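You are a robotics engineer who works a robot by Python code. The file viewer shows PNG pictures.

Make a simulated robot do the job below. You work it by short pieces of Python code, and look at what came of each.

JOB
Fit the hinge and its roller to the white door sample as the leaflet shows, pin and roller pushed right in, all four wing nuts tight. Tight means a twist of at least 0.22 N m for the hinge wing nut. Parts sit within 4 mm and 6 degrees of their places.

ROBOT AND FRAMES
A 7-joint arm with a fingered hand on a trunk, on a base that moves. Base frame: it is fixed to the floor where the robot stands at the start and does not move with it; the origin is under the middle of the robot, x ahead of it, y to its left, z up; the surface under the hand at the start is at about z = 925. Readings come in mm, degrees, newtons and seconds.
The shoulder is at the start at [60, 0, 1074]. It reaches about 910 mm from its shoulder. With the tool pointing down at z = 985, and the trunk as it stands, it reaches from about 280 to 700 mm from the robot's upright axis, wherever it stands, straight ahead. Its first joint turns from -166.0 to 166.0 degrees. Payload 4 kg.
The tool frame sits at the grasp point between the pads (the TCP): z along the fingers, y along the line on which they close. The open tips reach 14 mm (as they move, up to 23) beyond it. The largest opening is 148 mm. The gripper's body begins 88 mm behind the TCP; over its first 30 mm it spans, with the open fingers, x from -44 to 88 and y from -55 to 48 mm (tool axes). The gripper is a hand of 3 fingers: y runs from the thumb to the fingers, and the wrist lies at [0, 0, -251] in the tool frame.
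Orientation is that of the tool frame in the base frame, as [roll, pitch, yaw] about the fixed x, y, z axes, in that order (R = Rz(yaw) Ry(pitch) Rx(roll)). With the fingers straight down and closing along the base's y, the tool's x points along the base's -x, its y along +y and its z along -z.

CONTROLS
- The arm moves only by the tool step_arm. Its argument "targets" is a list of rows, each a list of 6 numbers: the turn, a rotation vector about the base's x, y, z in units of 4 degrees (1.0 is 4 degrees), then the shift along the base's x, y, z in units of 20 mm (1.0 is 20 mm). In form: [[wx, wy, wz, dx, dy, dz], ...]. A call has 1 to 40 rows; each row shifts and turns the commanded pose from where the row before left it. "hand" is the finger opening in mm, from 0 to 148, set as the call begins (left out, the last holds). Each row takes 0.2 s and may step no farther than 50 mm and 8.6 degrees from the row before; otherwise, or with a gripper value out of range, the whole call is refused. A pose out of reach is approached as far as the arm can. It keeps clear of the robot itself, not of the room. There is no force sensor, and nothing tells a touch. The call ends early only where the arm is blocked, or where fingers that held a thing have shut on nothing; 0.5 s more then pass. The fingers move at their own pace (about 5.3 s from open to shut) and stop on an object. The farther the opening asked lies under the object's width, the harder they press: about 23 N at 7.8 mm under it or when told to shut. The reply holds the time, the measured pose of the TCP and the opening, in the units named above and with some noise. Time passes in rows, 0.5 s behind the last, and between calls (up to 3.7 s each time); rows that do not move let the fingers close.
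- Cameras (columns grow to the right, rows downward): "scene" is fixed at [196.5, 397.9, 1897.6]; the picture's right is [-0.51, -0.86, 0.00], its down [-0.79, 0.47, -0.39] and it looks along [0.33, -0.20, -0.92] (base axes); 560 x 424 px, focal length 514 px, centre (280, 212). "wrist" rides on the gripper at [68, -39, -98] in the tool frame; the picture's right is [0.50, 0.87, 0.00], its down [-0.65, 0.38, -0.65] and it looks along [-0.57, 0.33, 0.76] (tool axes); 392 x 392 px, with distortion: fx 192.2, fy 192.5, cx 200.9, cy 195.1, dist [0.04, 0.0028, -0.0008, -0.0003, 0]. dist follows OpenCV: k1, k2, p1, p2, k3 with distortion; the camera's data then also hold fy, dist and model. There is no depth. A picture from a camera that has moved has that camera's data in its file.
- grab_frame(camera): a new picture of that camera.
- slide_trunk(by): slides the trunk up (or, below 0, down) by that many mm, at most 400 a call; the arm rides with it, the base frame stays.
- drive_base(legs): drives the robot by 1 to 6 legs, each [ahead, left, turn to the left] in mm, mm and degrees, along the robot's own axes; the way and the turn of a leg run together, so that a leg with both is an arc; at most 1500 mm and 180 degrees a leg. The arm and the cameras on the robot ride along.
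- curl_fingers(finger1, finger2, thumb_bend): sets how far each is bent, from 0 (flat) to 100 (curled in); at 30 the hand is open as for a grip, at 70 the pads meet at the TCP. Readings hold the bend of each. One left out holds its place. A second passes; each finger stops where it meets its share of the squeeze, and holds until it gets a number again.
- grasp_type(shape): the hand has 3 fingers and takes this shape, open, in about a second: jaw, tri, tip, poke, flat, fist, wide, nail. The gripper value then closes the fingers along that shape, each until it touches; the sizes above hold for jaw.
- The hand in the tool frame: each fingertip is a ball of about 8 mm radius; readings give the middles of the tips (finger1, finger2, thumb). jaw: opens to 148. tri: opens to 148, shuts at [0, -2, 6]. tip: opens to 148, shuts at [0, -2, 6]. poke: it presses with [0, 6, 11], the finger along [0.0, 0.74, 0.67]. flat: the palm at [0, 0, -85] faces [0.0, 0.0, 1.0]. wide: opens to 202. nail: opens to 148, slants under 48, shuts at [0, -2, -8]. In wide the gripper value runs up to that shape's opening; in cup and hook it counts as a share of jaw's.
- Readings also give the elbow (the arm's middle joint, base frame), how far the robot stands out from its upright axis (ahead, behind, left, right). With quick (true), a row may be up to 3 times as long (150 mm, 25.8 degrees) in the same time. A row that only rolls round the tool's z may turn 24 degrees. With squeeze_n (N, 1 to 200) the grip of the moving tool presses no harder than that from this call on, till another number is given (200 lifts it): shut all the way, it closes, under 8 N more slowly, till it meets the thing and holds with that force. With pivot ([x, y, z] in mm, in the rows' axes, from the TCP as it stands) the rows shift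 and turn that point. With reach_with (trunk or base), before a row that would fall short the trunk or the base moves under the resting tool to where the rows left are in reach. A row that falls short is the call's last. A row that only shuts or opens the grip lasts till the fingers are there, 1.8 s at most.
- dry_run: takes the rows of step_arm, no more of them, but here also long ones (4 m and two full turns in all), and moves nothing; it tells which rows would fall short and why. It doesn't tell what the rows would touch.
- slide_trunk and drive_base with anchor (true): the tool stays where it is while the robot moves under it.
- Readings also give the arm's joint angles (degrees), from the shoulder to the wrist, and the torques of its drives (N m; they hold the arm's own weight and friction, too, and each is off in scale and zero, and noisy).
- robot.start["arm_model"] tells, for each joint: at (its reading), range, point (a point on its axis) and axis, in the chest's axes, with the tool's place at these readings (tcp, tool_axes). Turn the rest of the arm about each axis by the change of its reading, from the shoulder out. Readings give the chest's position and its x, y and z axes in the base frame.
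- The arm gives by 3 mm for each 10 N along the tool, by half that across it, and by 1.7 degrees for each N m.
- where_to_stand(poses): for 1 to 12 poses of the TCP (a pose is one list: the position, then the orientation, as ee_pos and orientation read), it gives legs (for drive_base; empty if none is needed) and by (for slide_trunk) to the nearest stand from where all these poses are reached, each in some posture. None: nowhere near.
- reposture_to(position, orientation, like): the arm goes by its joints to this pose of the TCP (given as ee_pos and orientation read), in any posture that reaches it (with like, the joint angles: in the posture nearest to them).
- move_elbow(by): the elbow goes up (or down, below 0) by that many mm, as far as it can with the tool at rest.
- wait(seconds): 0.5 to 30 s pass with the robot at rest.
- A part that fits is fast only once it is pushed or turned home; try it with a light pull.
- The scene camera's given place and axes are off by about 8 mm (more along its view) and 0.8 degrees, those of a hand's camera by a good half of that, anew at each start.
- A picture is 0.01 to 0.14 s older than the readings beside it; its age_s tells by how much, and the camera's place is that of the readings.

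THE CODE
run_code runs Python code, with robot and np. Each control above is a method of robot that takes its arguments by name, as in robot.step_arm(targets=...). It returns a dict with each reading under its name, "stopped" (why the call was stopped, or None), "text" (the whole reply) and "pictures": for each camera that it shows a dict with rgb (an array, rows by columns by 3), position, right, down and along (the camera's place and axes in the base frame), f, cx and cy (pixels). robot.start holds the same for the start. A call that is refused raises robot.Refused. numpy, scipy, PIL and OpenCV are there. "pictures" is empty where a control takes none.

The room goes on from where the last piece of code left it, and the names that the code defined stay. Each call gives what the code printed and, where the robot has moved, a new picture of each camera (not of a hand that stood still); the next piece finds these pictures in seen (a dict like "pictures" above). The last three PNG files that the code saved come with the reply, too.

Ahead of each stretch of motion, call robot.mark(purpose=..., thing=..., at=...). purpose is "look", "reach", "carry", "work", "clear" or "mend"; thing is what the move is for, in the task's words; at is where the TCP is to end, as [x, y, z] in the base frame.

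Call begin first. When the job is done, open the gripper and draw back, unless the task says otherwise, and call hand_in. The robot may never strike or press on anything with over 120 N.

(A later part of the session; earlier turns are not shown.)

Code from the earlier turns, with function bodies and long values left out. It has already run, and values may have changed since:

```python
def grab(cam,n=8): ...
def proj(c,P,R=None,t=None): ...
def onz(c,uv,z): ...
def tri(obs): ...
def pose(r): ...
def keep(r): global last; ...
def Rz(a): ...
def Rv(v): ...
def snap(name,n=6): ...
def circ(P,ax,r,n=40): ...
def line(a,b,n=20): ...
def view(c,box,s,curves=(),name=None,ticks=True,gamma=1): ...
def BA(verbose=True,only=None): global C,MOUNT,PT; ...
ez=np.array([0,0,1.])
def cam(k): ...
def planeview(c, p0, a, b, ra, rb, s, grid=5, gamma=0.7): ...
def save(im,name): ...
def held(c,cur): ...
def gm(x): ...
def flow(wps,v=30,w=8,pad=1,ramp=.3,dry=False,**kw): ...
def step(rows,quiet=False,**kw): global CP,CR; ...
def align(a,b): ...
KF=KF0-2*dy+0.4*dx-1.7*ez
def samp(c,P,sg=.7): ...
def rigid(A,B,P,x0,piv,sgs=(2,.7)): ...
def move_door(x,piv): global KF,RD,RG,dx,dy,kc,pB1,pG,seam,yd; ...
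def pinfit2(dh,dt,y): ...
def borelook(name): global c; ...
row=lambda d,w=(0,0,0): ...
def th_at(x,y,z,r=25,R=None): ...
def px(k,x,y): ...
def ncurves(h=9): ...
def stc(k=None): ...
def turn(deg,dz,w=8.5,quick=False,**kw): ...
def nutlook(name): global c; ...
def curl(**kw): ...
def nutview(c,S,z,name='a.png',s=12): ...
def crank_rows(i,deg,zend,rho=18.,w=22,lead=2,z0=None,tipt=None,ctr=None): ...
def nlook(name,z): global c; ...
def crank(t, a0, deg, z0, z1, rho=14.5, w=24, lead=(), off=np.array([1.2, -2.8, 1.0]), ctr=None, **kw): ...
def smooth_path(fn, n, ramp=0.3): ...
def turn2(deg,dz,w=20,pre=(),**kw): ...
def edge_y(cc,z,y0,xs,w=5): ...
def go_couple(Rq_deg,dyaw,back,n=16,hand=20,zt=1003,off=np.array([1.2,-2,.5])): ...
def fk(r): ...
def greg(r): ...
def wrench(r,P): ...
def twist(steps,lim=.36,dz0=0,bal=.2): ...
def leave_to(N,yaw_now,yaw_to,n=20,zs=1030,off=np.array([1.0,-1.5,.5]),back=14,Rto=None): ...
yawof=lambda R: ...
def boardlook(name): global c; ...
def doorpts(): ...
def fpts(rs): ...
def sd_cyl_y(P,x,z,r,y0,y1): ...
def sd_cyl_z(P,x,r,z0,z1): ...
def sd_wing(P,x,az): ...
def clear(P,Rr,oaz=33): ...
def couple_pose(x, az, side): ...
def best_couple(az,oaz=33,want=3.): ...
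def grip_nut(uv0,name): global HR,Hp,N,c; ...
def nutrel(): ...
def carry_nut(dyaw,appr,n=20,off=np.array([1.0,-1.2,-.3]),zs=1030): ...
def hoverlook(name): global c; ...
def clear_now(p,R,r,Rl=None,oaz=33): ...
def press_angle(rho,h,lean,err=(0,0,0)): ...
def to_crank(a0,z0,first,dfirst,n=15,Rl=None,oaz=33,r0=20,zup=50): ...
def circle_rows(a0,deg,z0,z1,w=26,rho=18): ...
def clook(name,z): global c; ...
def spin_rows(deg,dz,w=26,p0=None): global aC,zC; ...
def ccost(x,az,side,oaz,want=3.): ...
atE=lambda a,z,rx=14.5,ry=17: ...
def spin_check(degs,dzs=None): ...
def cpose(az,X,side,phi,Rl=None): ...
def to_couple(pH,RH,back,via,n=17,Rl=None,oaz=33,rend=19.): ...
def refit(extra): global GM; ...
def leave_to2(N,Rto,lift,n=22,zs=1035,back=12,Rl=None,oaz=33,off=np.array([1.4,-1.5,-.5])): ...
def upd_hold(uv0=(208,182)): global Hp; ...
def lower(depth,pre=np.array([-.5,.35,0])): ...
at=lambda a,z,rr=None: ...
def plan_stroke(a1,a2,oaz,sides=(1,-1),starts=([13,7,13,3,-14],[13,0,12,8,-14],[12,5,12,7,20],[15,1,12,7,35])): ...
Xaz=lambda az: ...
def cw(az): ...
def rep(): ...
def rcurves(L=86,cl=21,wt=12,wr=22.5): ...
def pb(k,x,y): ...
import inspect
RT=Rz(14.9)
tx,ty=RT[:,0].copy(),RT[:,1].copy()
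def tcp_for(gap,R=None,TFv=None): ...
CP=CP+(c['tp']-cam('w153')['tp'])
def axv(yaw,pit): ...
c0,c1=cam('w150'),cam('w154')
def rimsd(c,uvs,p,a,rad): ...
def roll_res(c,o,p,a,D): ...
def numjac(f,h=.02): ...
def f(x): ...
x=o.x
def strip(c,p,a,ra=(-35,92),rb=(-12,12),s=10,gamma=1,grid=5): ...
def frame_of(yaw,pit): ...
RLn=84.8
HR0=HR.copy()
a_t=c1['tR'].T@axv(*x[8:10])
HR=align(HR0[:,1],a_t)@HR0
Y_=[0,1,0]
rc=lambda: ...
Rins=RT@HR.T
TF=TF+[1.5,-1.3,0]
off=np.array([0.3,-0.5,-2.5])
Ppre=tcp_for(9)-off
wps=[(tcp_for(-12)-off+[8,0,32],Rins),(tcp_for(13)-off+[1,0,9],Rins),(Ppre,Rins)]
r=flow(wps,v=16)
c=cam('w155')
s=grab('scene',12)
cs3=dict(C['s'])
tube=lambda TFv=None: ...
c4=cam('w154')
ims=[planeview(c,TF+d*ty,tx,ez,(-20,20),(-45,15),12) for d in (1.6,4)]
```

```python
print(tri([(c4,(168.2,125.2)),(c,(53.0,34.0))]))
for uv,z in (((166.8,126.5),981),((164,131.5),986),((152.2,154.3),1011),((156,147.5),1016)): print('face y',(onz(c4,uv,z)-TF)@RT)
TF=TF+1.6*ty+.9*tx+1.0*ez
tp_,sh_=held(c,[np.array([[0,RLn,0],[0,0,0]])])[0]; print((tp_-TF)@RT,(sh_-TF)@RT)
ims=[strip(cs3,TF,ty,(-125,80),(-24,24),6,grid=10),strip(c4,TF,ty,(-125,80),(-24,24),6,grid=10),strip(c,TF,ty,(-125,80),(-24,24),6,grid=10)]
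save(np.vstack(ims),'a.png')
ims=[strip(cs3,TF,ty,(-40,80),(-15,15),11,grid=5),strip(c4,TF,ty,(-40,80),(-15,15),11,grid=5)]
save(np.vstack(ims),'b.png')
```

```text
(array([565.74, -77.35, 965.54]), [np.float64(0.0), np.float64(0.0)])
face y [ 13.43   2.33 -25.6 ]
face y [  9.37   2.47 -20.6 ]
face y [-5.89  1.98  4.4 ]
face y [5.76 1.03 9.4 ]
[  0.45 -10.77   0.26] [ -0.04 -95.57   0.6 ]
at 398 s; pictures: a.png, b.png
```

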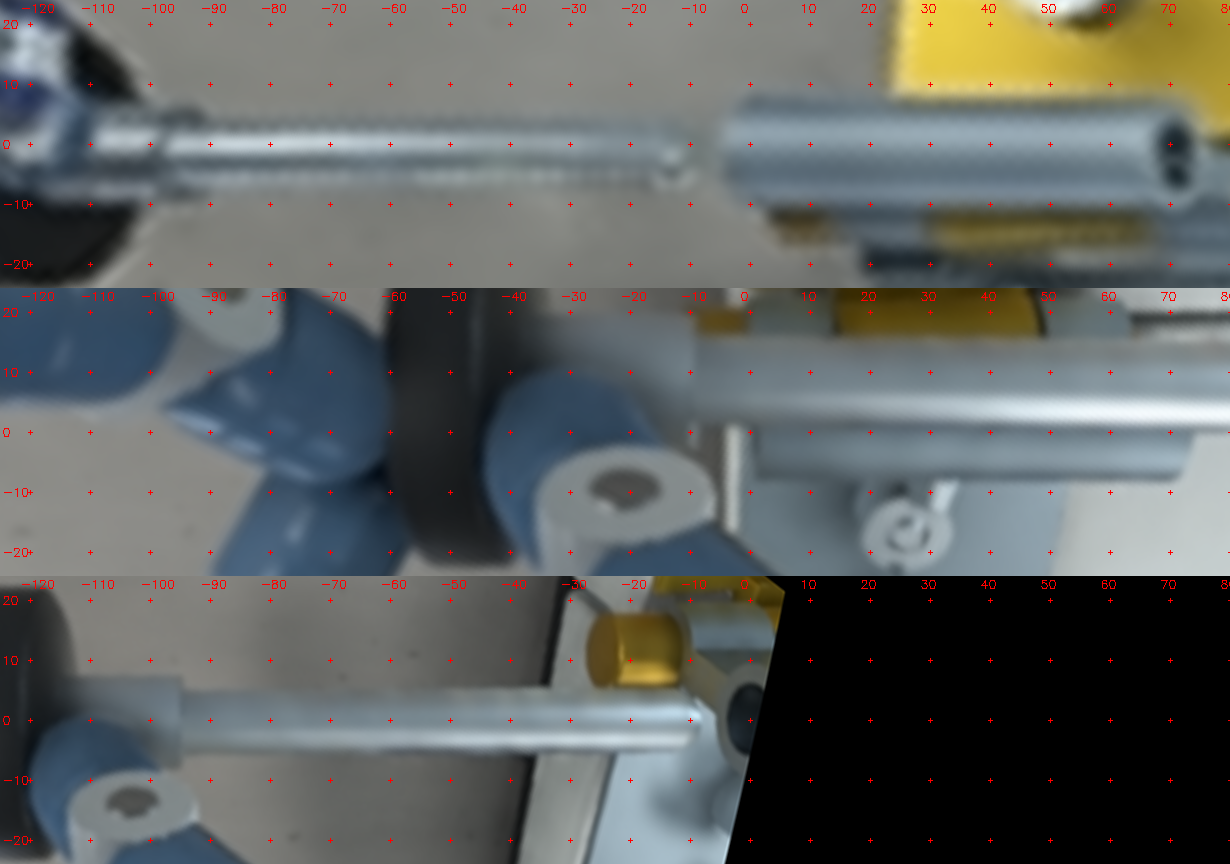

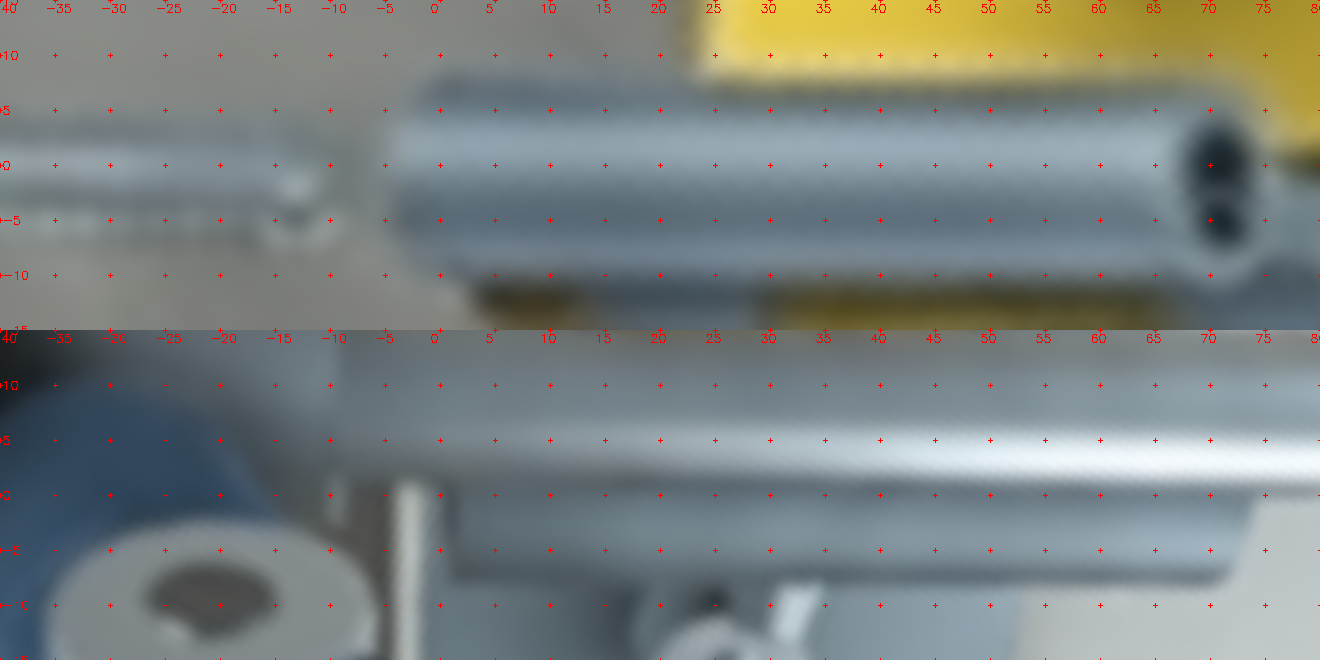

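```python
robot.mark(purpose='work',thing='roller into the hinge tube',at=[float(v) for v in tcp_for(-RLn+.6)])
r=step([row(ty*k-0.07*tx*0) for k in (2.5,4,3)]+[[0]*6])
def look(name):
    global c,cs3
    snap(name,12); c=cam(name)
    s=grab('scene',12); cs3=dict(C['s']); cs3['rgb']=s['rgb']; C['s'+name]=cs3
    tp_,sh_=held(c,[np.array([[0,RLn,0],[0,0,0]])])[0]; print('tip',(tp_-TF)@RT,'shoulder',(sh_-TF)@RT,'wrench',wrench(last,c['tp']))
    ims=[strip(cs3,TF,ty,(-125,95),(-18,18),6,grid=10),strip(c,TF,ty,(-125,95),(-26,26),6,grid=10)]
    save(np.vstack(ims),'b.png')
    u,v=proj(c,TF)[0].astype(int); u=max(u,35)
    A=view(c,(u-35,v-35,u+45,v+35),8,held(c,rc())+tube()[:2],gamma=.8); B=view(c,(u-35,v-35,u+45,v+35),8,gamma=.8)
    save(np.hstack([A,B]),'a.png')
look('w156')
```

```text
t 399.2 stop None | pos [ 588.  -196.7 1027.6] err [ 1.02 -2.54 -2.34] rerr [-0.32  0.43 -0.28] | gap 18.2 bend [71.0, 71.0, 64.0] 
   tips [[6.5, 6.9, 2.1], [-7.2, 6.1, 2.8], [-0.2, -18.1, 5.9]] 
   q [-5.1, 53.0, -61.3, 60.4, 45.8, 91.3, 30.4] tq [-0.15, -24.6, -3.99, -5.59, 0.06, 0.11, -0.03]
tip [-0.53 -2.02 -1.31] shoulder [ -0.98 -86.82  -1.04] wrench [-0.41  0.06  1.61 -0.02]
at 399 s; pictures: scene, wrist, b.png, a.png
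```

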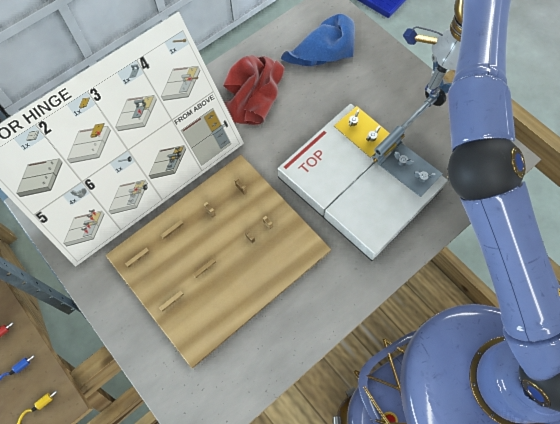

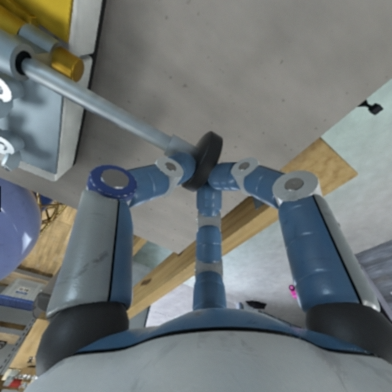

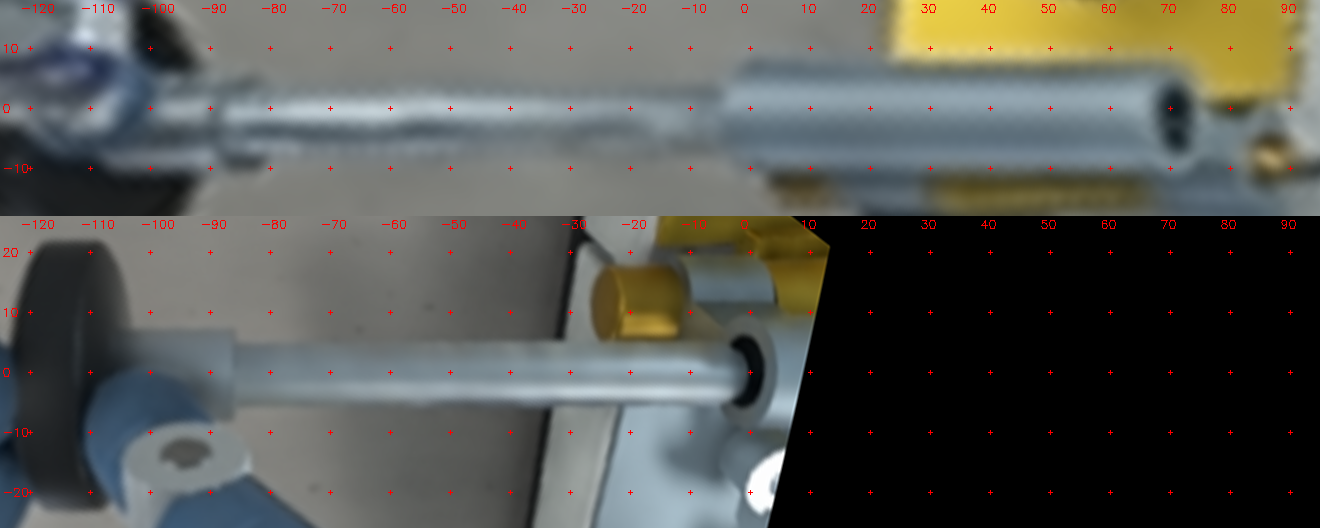

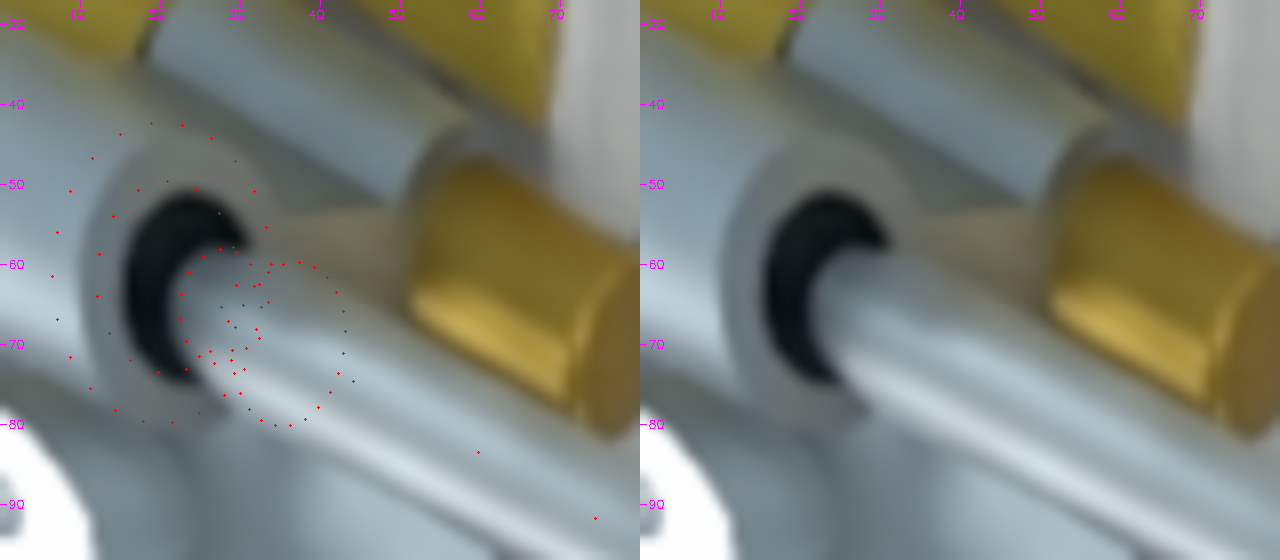

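```python
r=step([row(ty*1.5+.5*tx+.6*ez),row(ty*2.2),row(ty*2.3),row(ty*2),[0]*6])
look('w157')
```

```text
t 400.3 stop None | pos [ 585.4 -187.7 1027.4] err [-0.   -1.4  -3.14] rerr [-0.31  0.43 -0.38] | gap 18.1 bend [71.0, 71.0, 64.0] 
   tips [[6.5, 6.9, 2.1], [-7.2, 6.1, 2.8], [-0.2, -18.1, 5.9]] 
   q [-6.7, 52.2, -61.5, 62.2, 45.3, 90.6, 30.6] tq [-0.06, -24.53, -4.12, -5.5, 0.15, 0.13, -0.05]
tip [ 0.17  6.71 -1.27] shoulder [ -0.4  -78.09  -1.02] wrench [-0.37  0.06  2.03 -0.01]
at 400 s; pictures: scene, wrist, b.png, a.png
```

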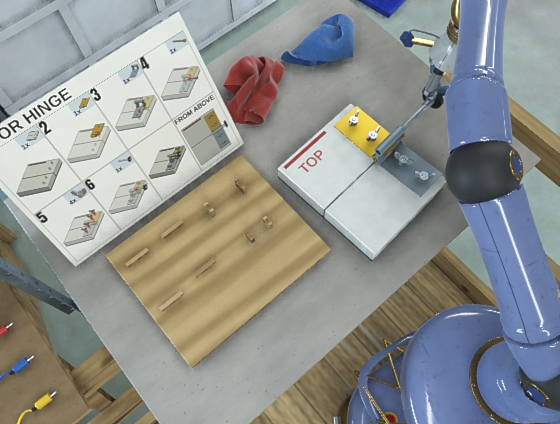

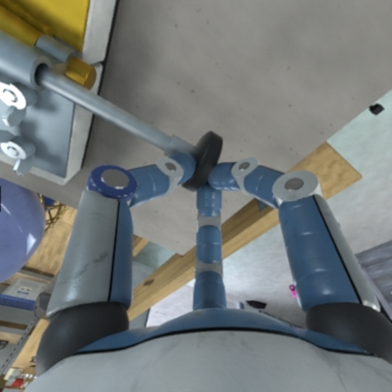

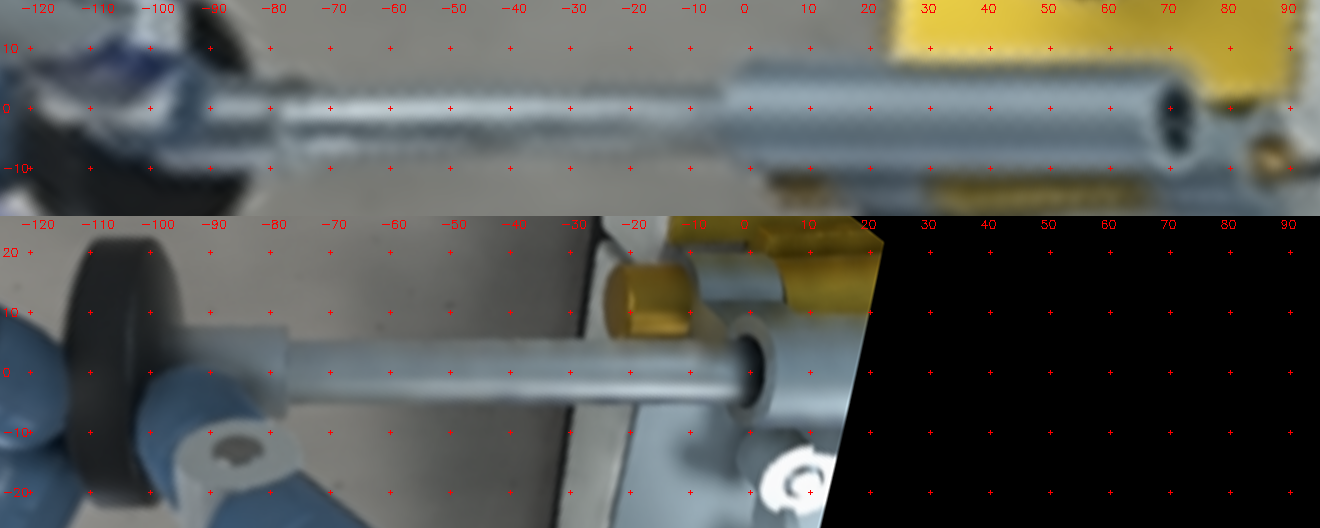

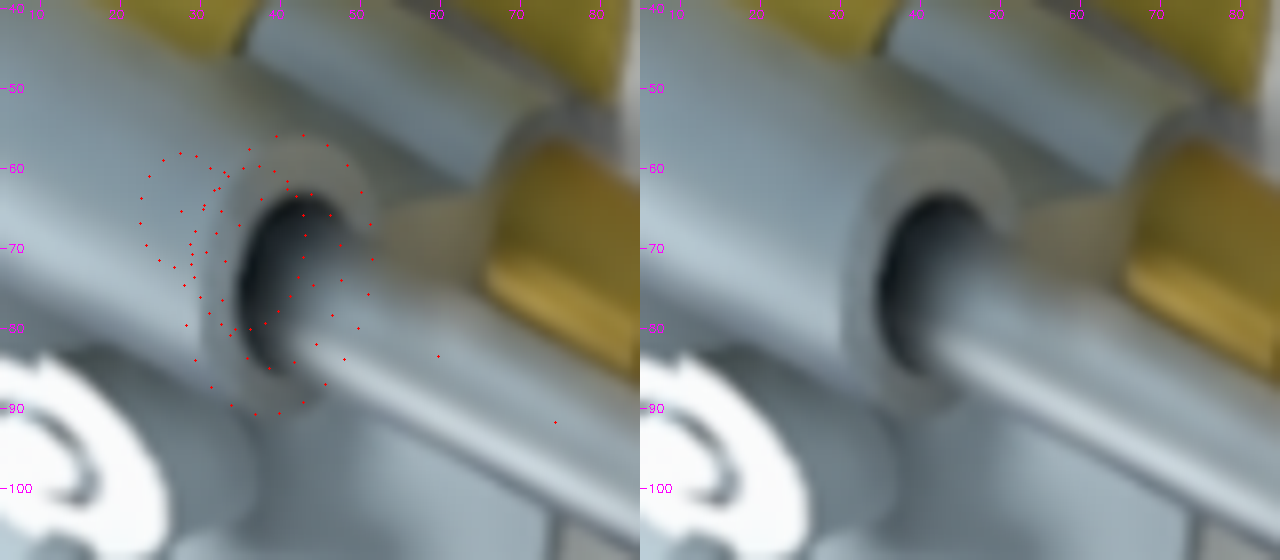

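```python
r=flow([(CP+40*ty+.5*ez,None)],v=7)
look('w158')
```

```text
t 402.2 stop None | pos [ 575.6 -149.5 1027.9] err [ 0.48 -1.86 -3.14] rerr [-0.32  0.43 -0.28] | gap 18.1 bend [71.0, 71.0, 64.0] 
   tips [[6.5, 6.9, 2.1], [-7.2, 6.1, 2.8], [-0.2, -18.1, 5.9]] 
   q [-14.3, 48.6, -62.7, 70.3, 43.4, 87.4, 31.9] tq [-0.26, -23.26, -4.35, -5.56, 0.11, 0.08, -0.05]
tip [-0.11 46.5  -0.91] shoulder [ -0.62 -38.3   -0.63] wrench [-0.3   0.04  2.35 -0.  ]
at 402 s; pictures: scene, wrist, b.png, a.png
```

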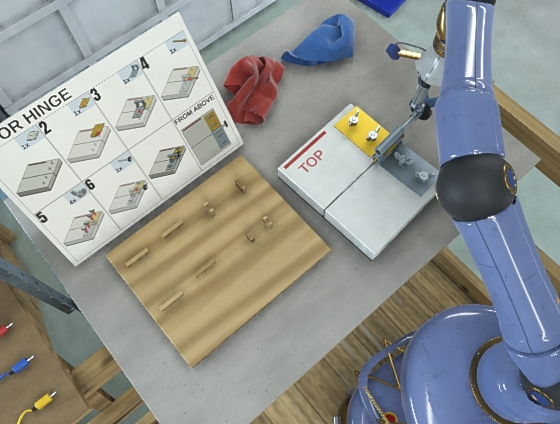

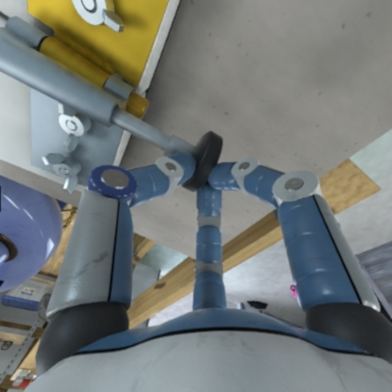

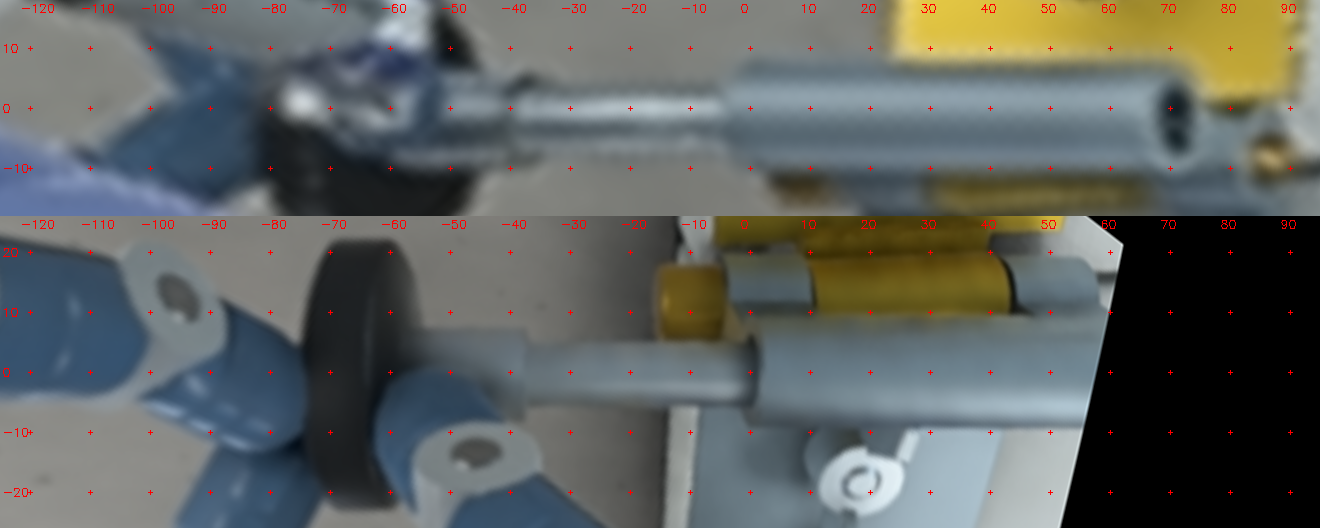

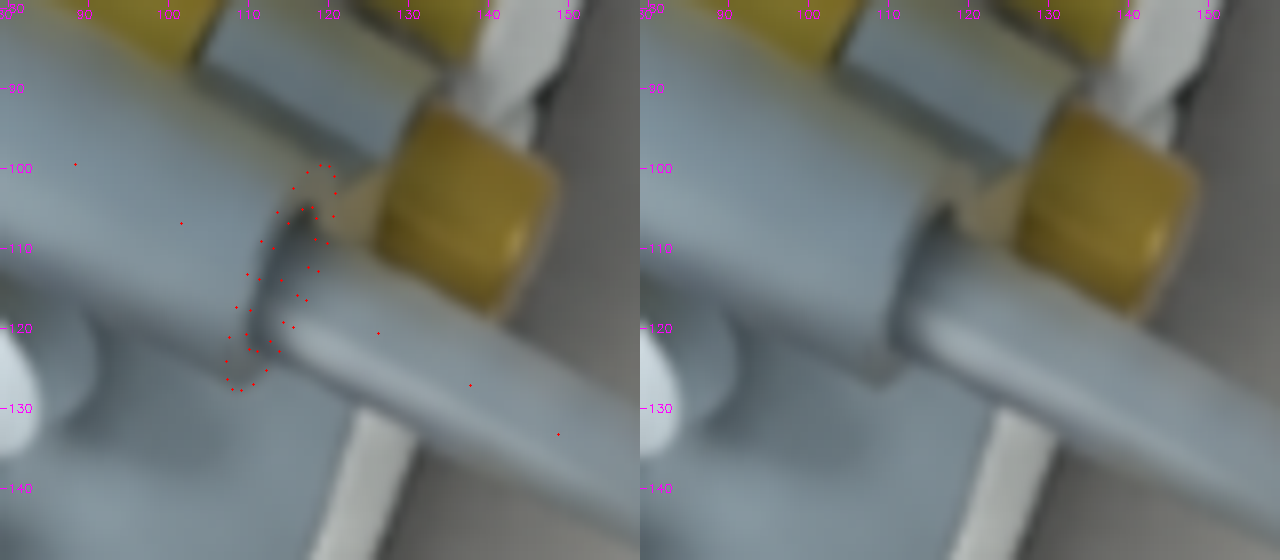

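```python
r=step([row(ty*k) for k in (3,6,7,7,6,4.5,3,2,1.5,1)]+[[0]*6])
look('w159')
```

```text
t 404.5 stop None | pos [ 565.3 -112.2 1029.1] err [ 0.73 -4.18 -1.94] rerr [-0.53  0.47 -0.28] | gap 18.2 bend [71.0, 71.0, 64.0] 
   tips [[6.5, 6.9, 2.1], [-7.2, 6.1, 2.8], [-0.3, -17.4, 5.0]] 
   q [-22.0, 46.0, -65.2, 76.7, 42.6, 85.3, 33.9] tq [-2.86, -22.42, -2.59, -5.12, 0.93, 1.37, -0.03]
tip [-0.08 84.92 -0.43] shoulder [-0.59  0.13  0.17] wrench [-0.82  6.02  2.91 -0.03]
at 405 s; pictures: scene, wrist, b.png, a.png
```

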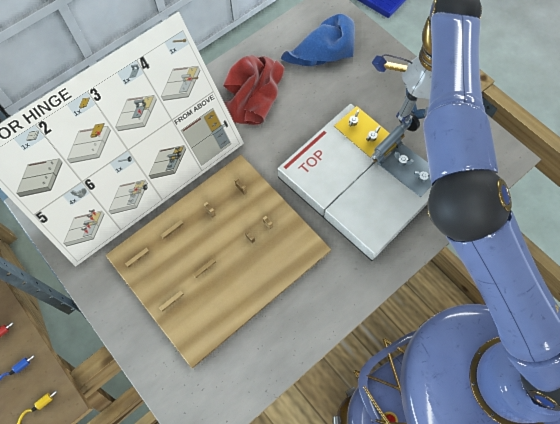

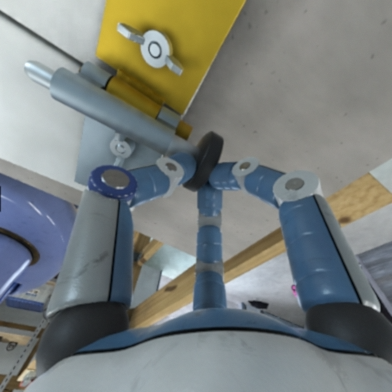

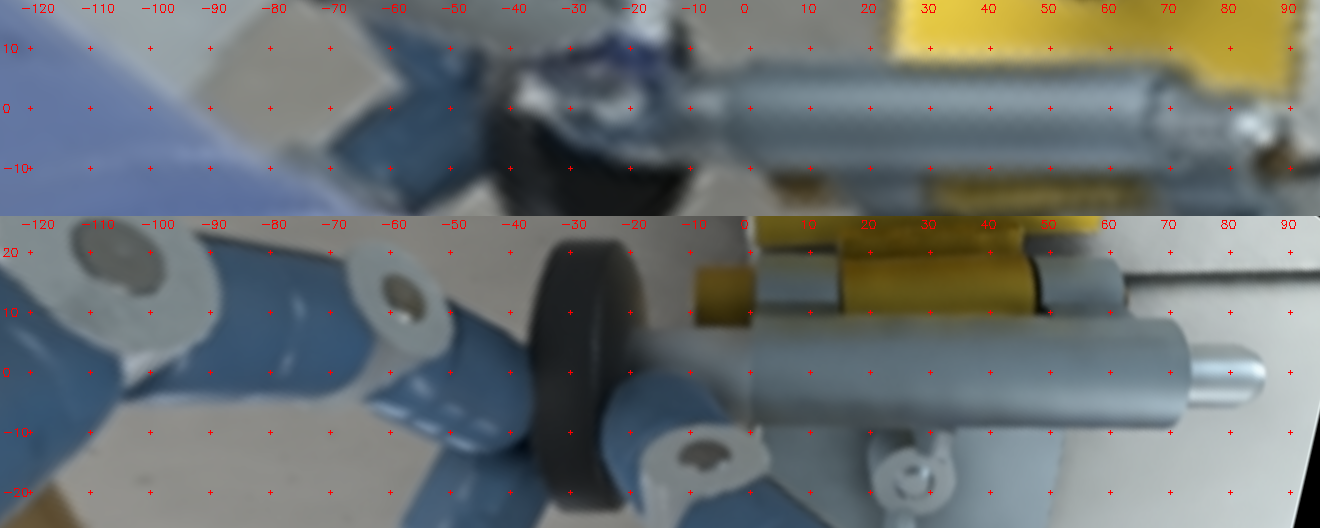

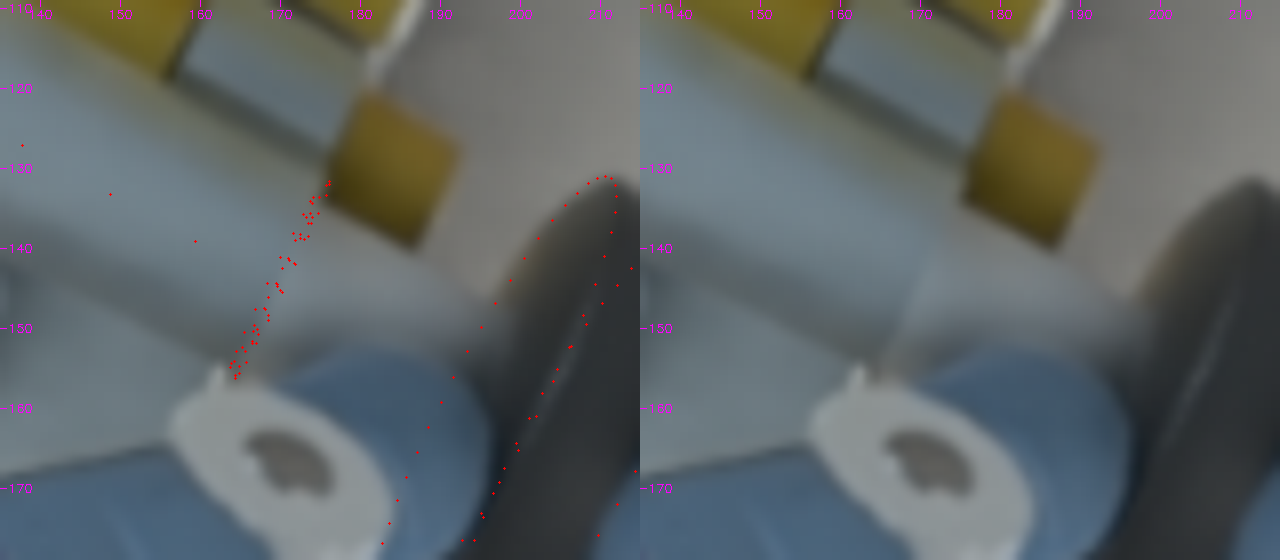

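```python
r=step([row(ty*.8),row(ty*.5),[0]*6]); print(wrench(r,pose(r)[0]))
snap('w160',12)
r=step([row(-ty*k) for k in (1.5,2.2,2.2,.8)]+[[0]*6])
look('w161')
save(np.vstack([strip(cam(k),TF,ty,(-40,95),(-14,22),10,grid=10,gamma=.8) for k in ('w159','w160','w161')]),'c.png')
```

```text
t 405.2 stop None | pos [ 564.8 -111.7 1028.8] err [ 0.56 -4.93 -2.24] rerr [-0.6   0.35 -0.38] | gap 18.1 bend [71.0, 71.0, 65.0] 
   tips [[6.8, 6.9, 1.6], [-5.8, 6.1, 2.9], [-0.3, -17.4, 5.0]] 
   q [-22.3, 45.9, -65.3, 77.0, 42.5, 85.1, 33.9] tq [-3.24, -21.02, -1.69, -4.25, 1.0, 1.9, -0.06]
[-2.    7.72  0.46  0.  ]
t 407.0 stop None | pos [ 565.9 -115.6 1027.7] err [-0.06 -2.36 -3.34] rerr [-0.29  0.33 -0.28] | gap 18.0 bend [71.0, 71.0, 64.0] 
   tips [[6.9, 5.9, 1.7], [-6.8, 5.7, 2.3], [-0.3, -17.4, 5.0]] 
   q [-21.0, 46.3, -64.8, 76.1, 42.7, 85.6, 33.5] tq [0.08, -22.63, -4.65, -5.75, -0.01, 0.09, -0.07]
tip [ 0.07 81.41 -0.47] shoulder [-0.4  -3.39 -0.17] wrench [-0.72 -0.29  3.1   0.02]
at 407 s; pictures: scene, wrist, b.png, a.png, c.png
```

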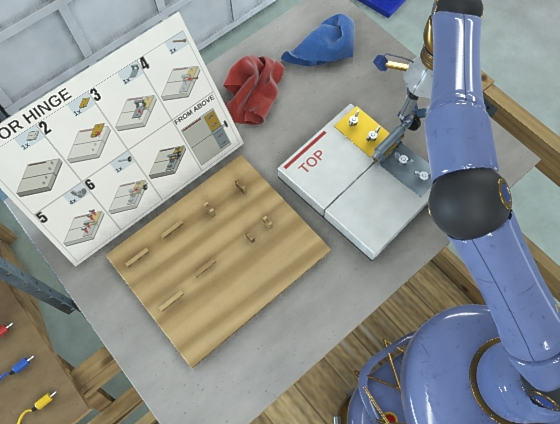

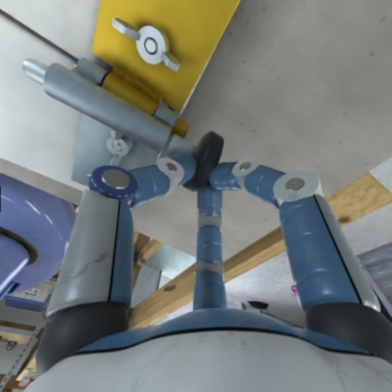

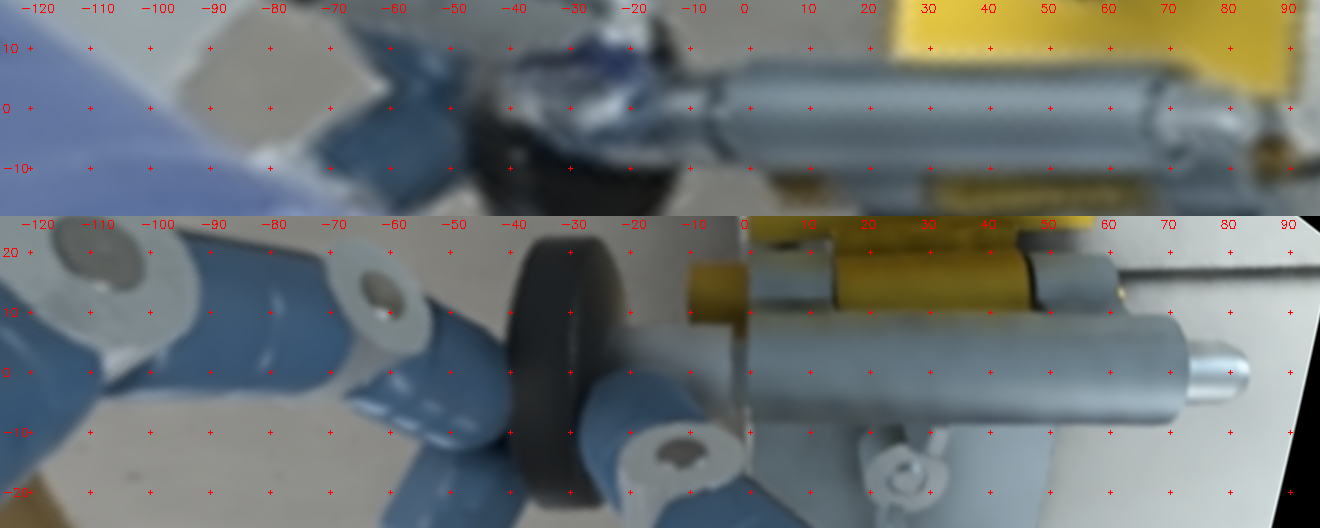

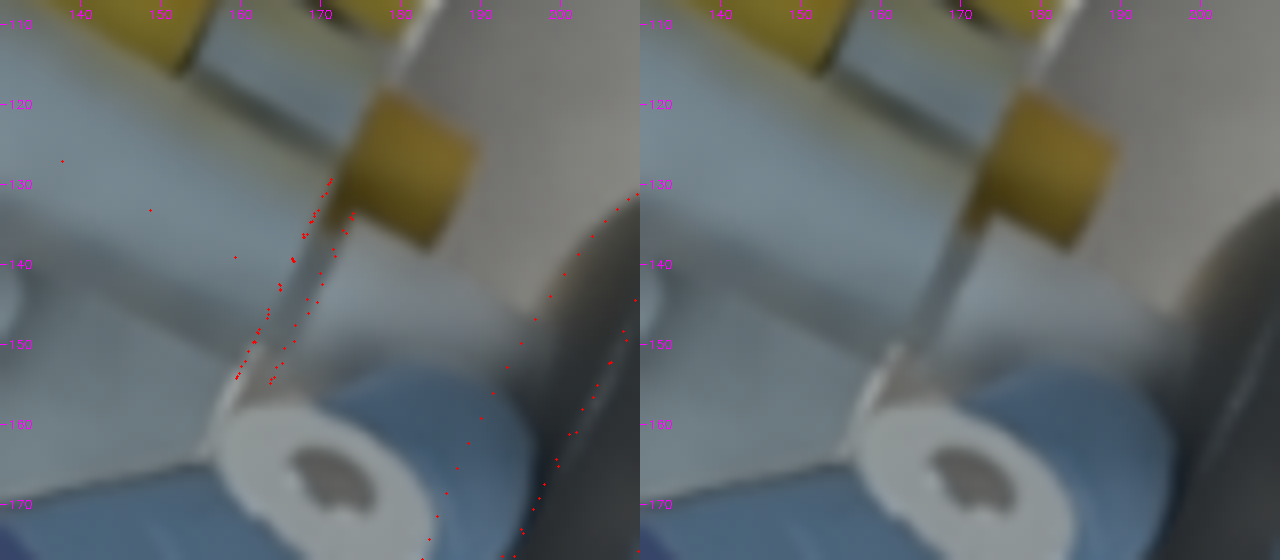

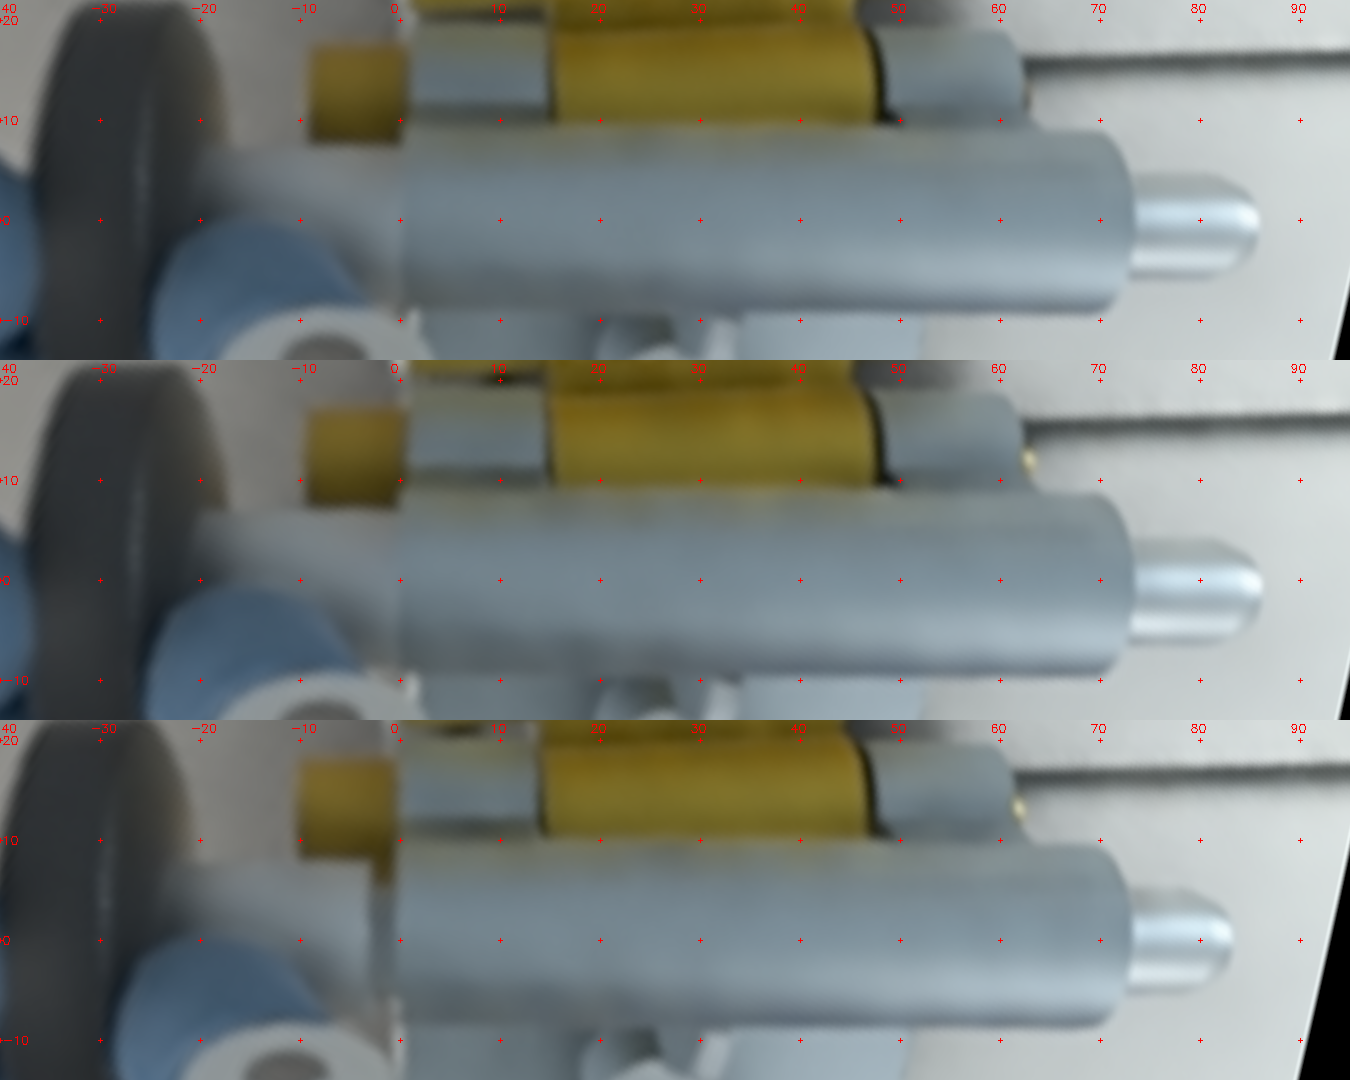

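```python
r=step([row(ty*k-.1*ez) for k in (1.5,2.5,2,1.2,.8)]+[[0]*6])
look('w162')
```

```text
t 408.3 stop None | pos [ 564.5 -111.7 1029.6] err [ 0.59 -6.19 -0.94] rerr [-0.6   0.35 -0.48] | gap 18.2 bend [71.0, 71.0, 65.0] 
   tips [[6.3, 6.9, 1.9], [-5.8, 6.7, 3.3], [-0.3, -17.4, 5.0]] 
   q [-22.3, 45.7, -65.1, 77.1, 42.3, 84.9, 34.0] tq [-3.14, -21.02, -1.81, -4.41, 0.96, 1.94, -0.07]
tip [-0.45 86.14 -0.1 ] shoulder [-1.16  1.35  0.72] wrench [-2.23  7.67  0.87  0.01]
at 408 s; pictures: scene, wrist, b.png, a.png
```

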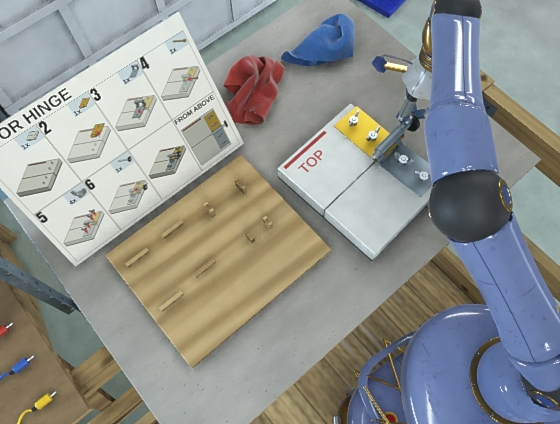

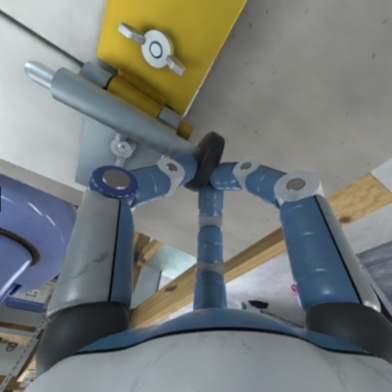

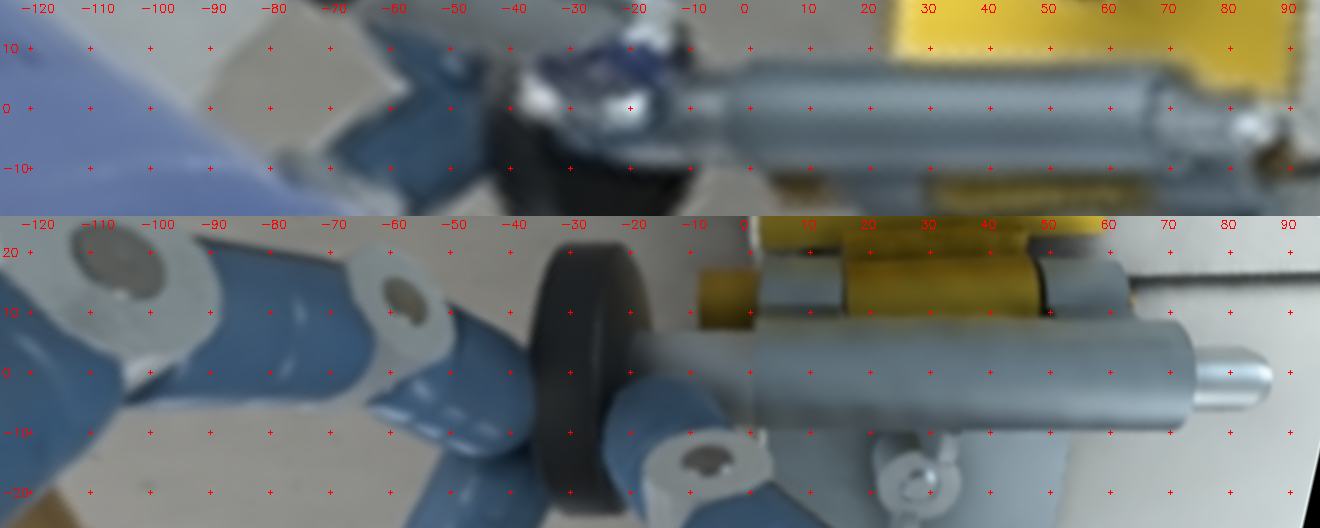

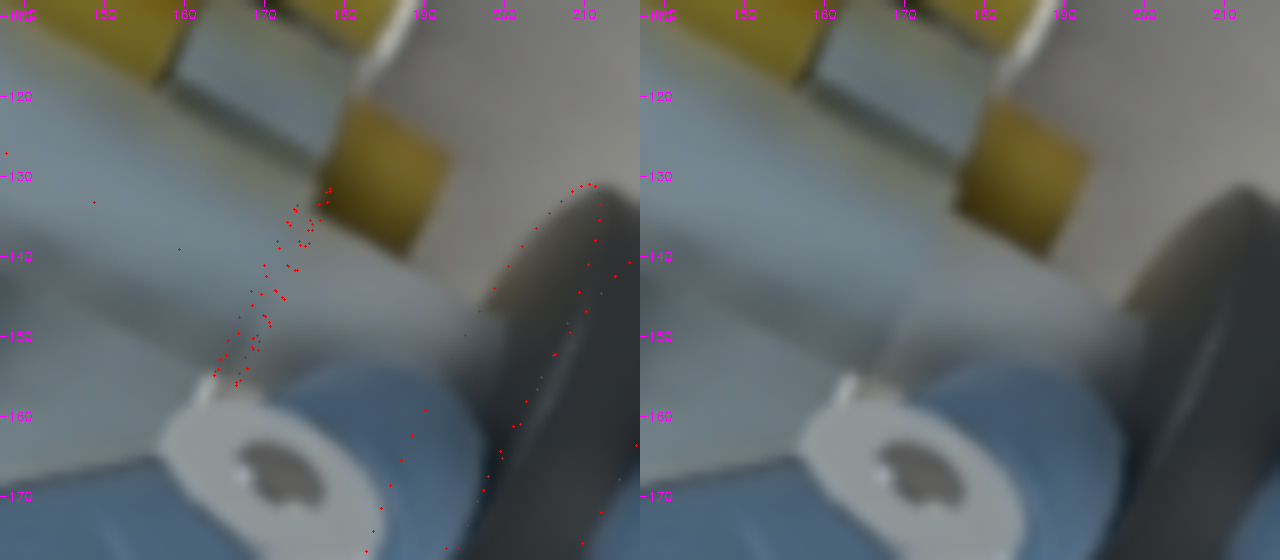

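```python
robot.mark(purpose='clear',thing='roller',at=[float(v) for v in CP-3*ty+[0,0,85]])
rows=[row(-ty*1.2),row(-ty*1.2),row(-ty*.6+.5*ez),row(1.5*ez)]+[row(k*ez) for k in (4,8,12,16,17,14,8,4)]+[[0]*6]
r=step(rows,hand=34,squeeze_n=200)
snap('w163',16); c=cam('w163')
s=grab('scene',16); cs3=dict(C['s']); cs3['rgb']=s['rgb']
save(np.vstack([strip(cs3,TF,ty,(-50,100),(-28,28),8,grid=10),strip(c,TF,ty,(-50,100),(-28,28),8,grid=10)]),'a.png')
view(cs3,(270,85,460,265),6,name='b.png');
```

```text
t 411.1 stop None | pos [ 563.6 -109.2 1113.5] err [-1.08 -0.79 -2.04] rerr [-0.12  0.48 -0.28] | gap 32.9 bend [61.0, 61.0, 62.0] 
   tips [[20.8, 12.4, 5.7], [-22.4, 12.1, 6.0], [0.2, -24.1, 6.5]] 
   q [-18.6, 43.0, -66.6, 63.9, 40.6, 97.7, 38.1] tq [0.1, -21.18, -3.52, -5.49, 0.09, 0.05, -0.07]
at 411 s; pictures: scene, wrist, a.png, b.png
```

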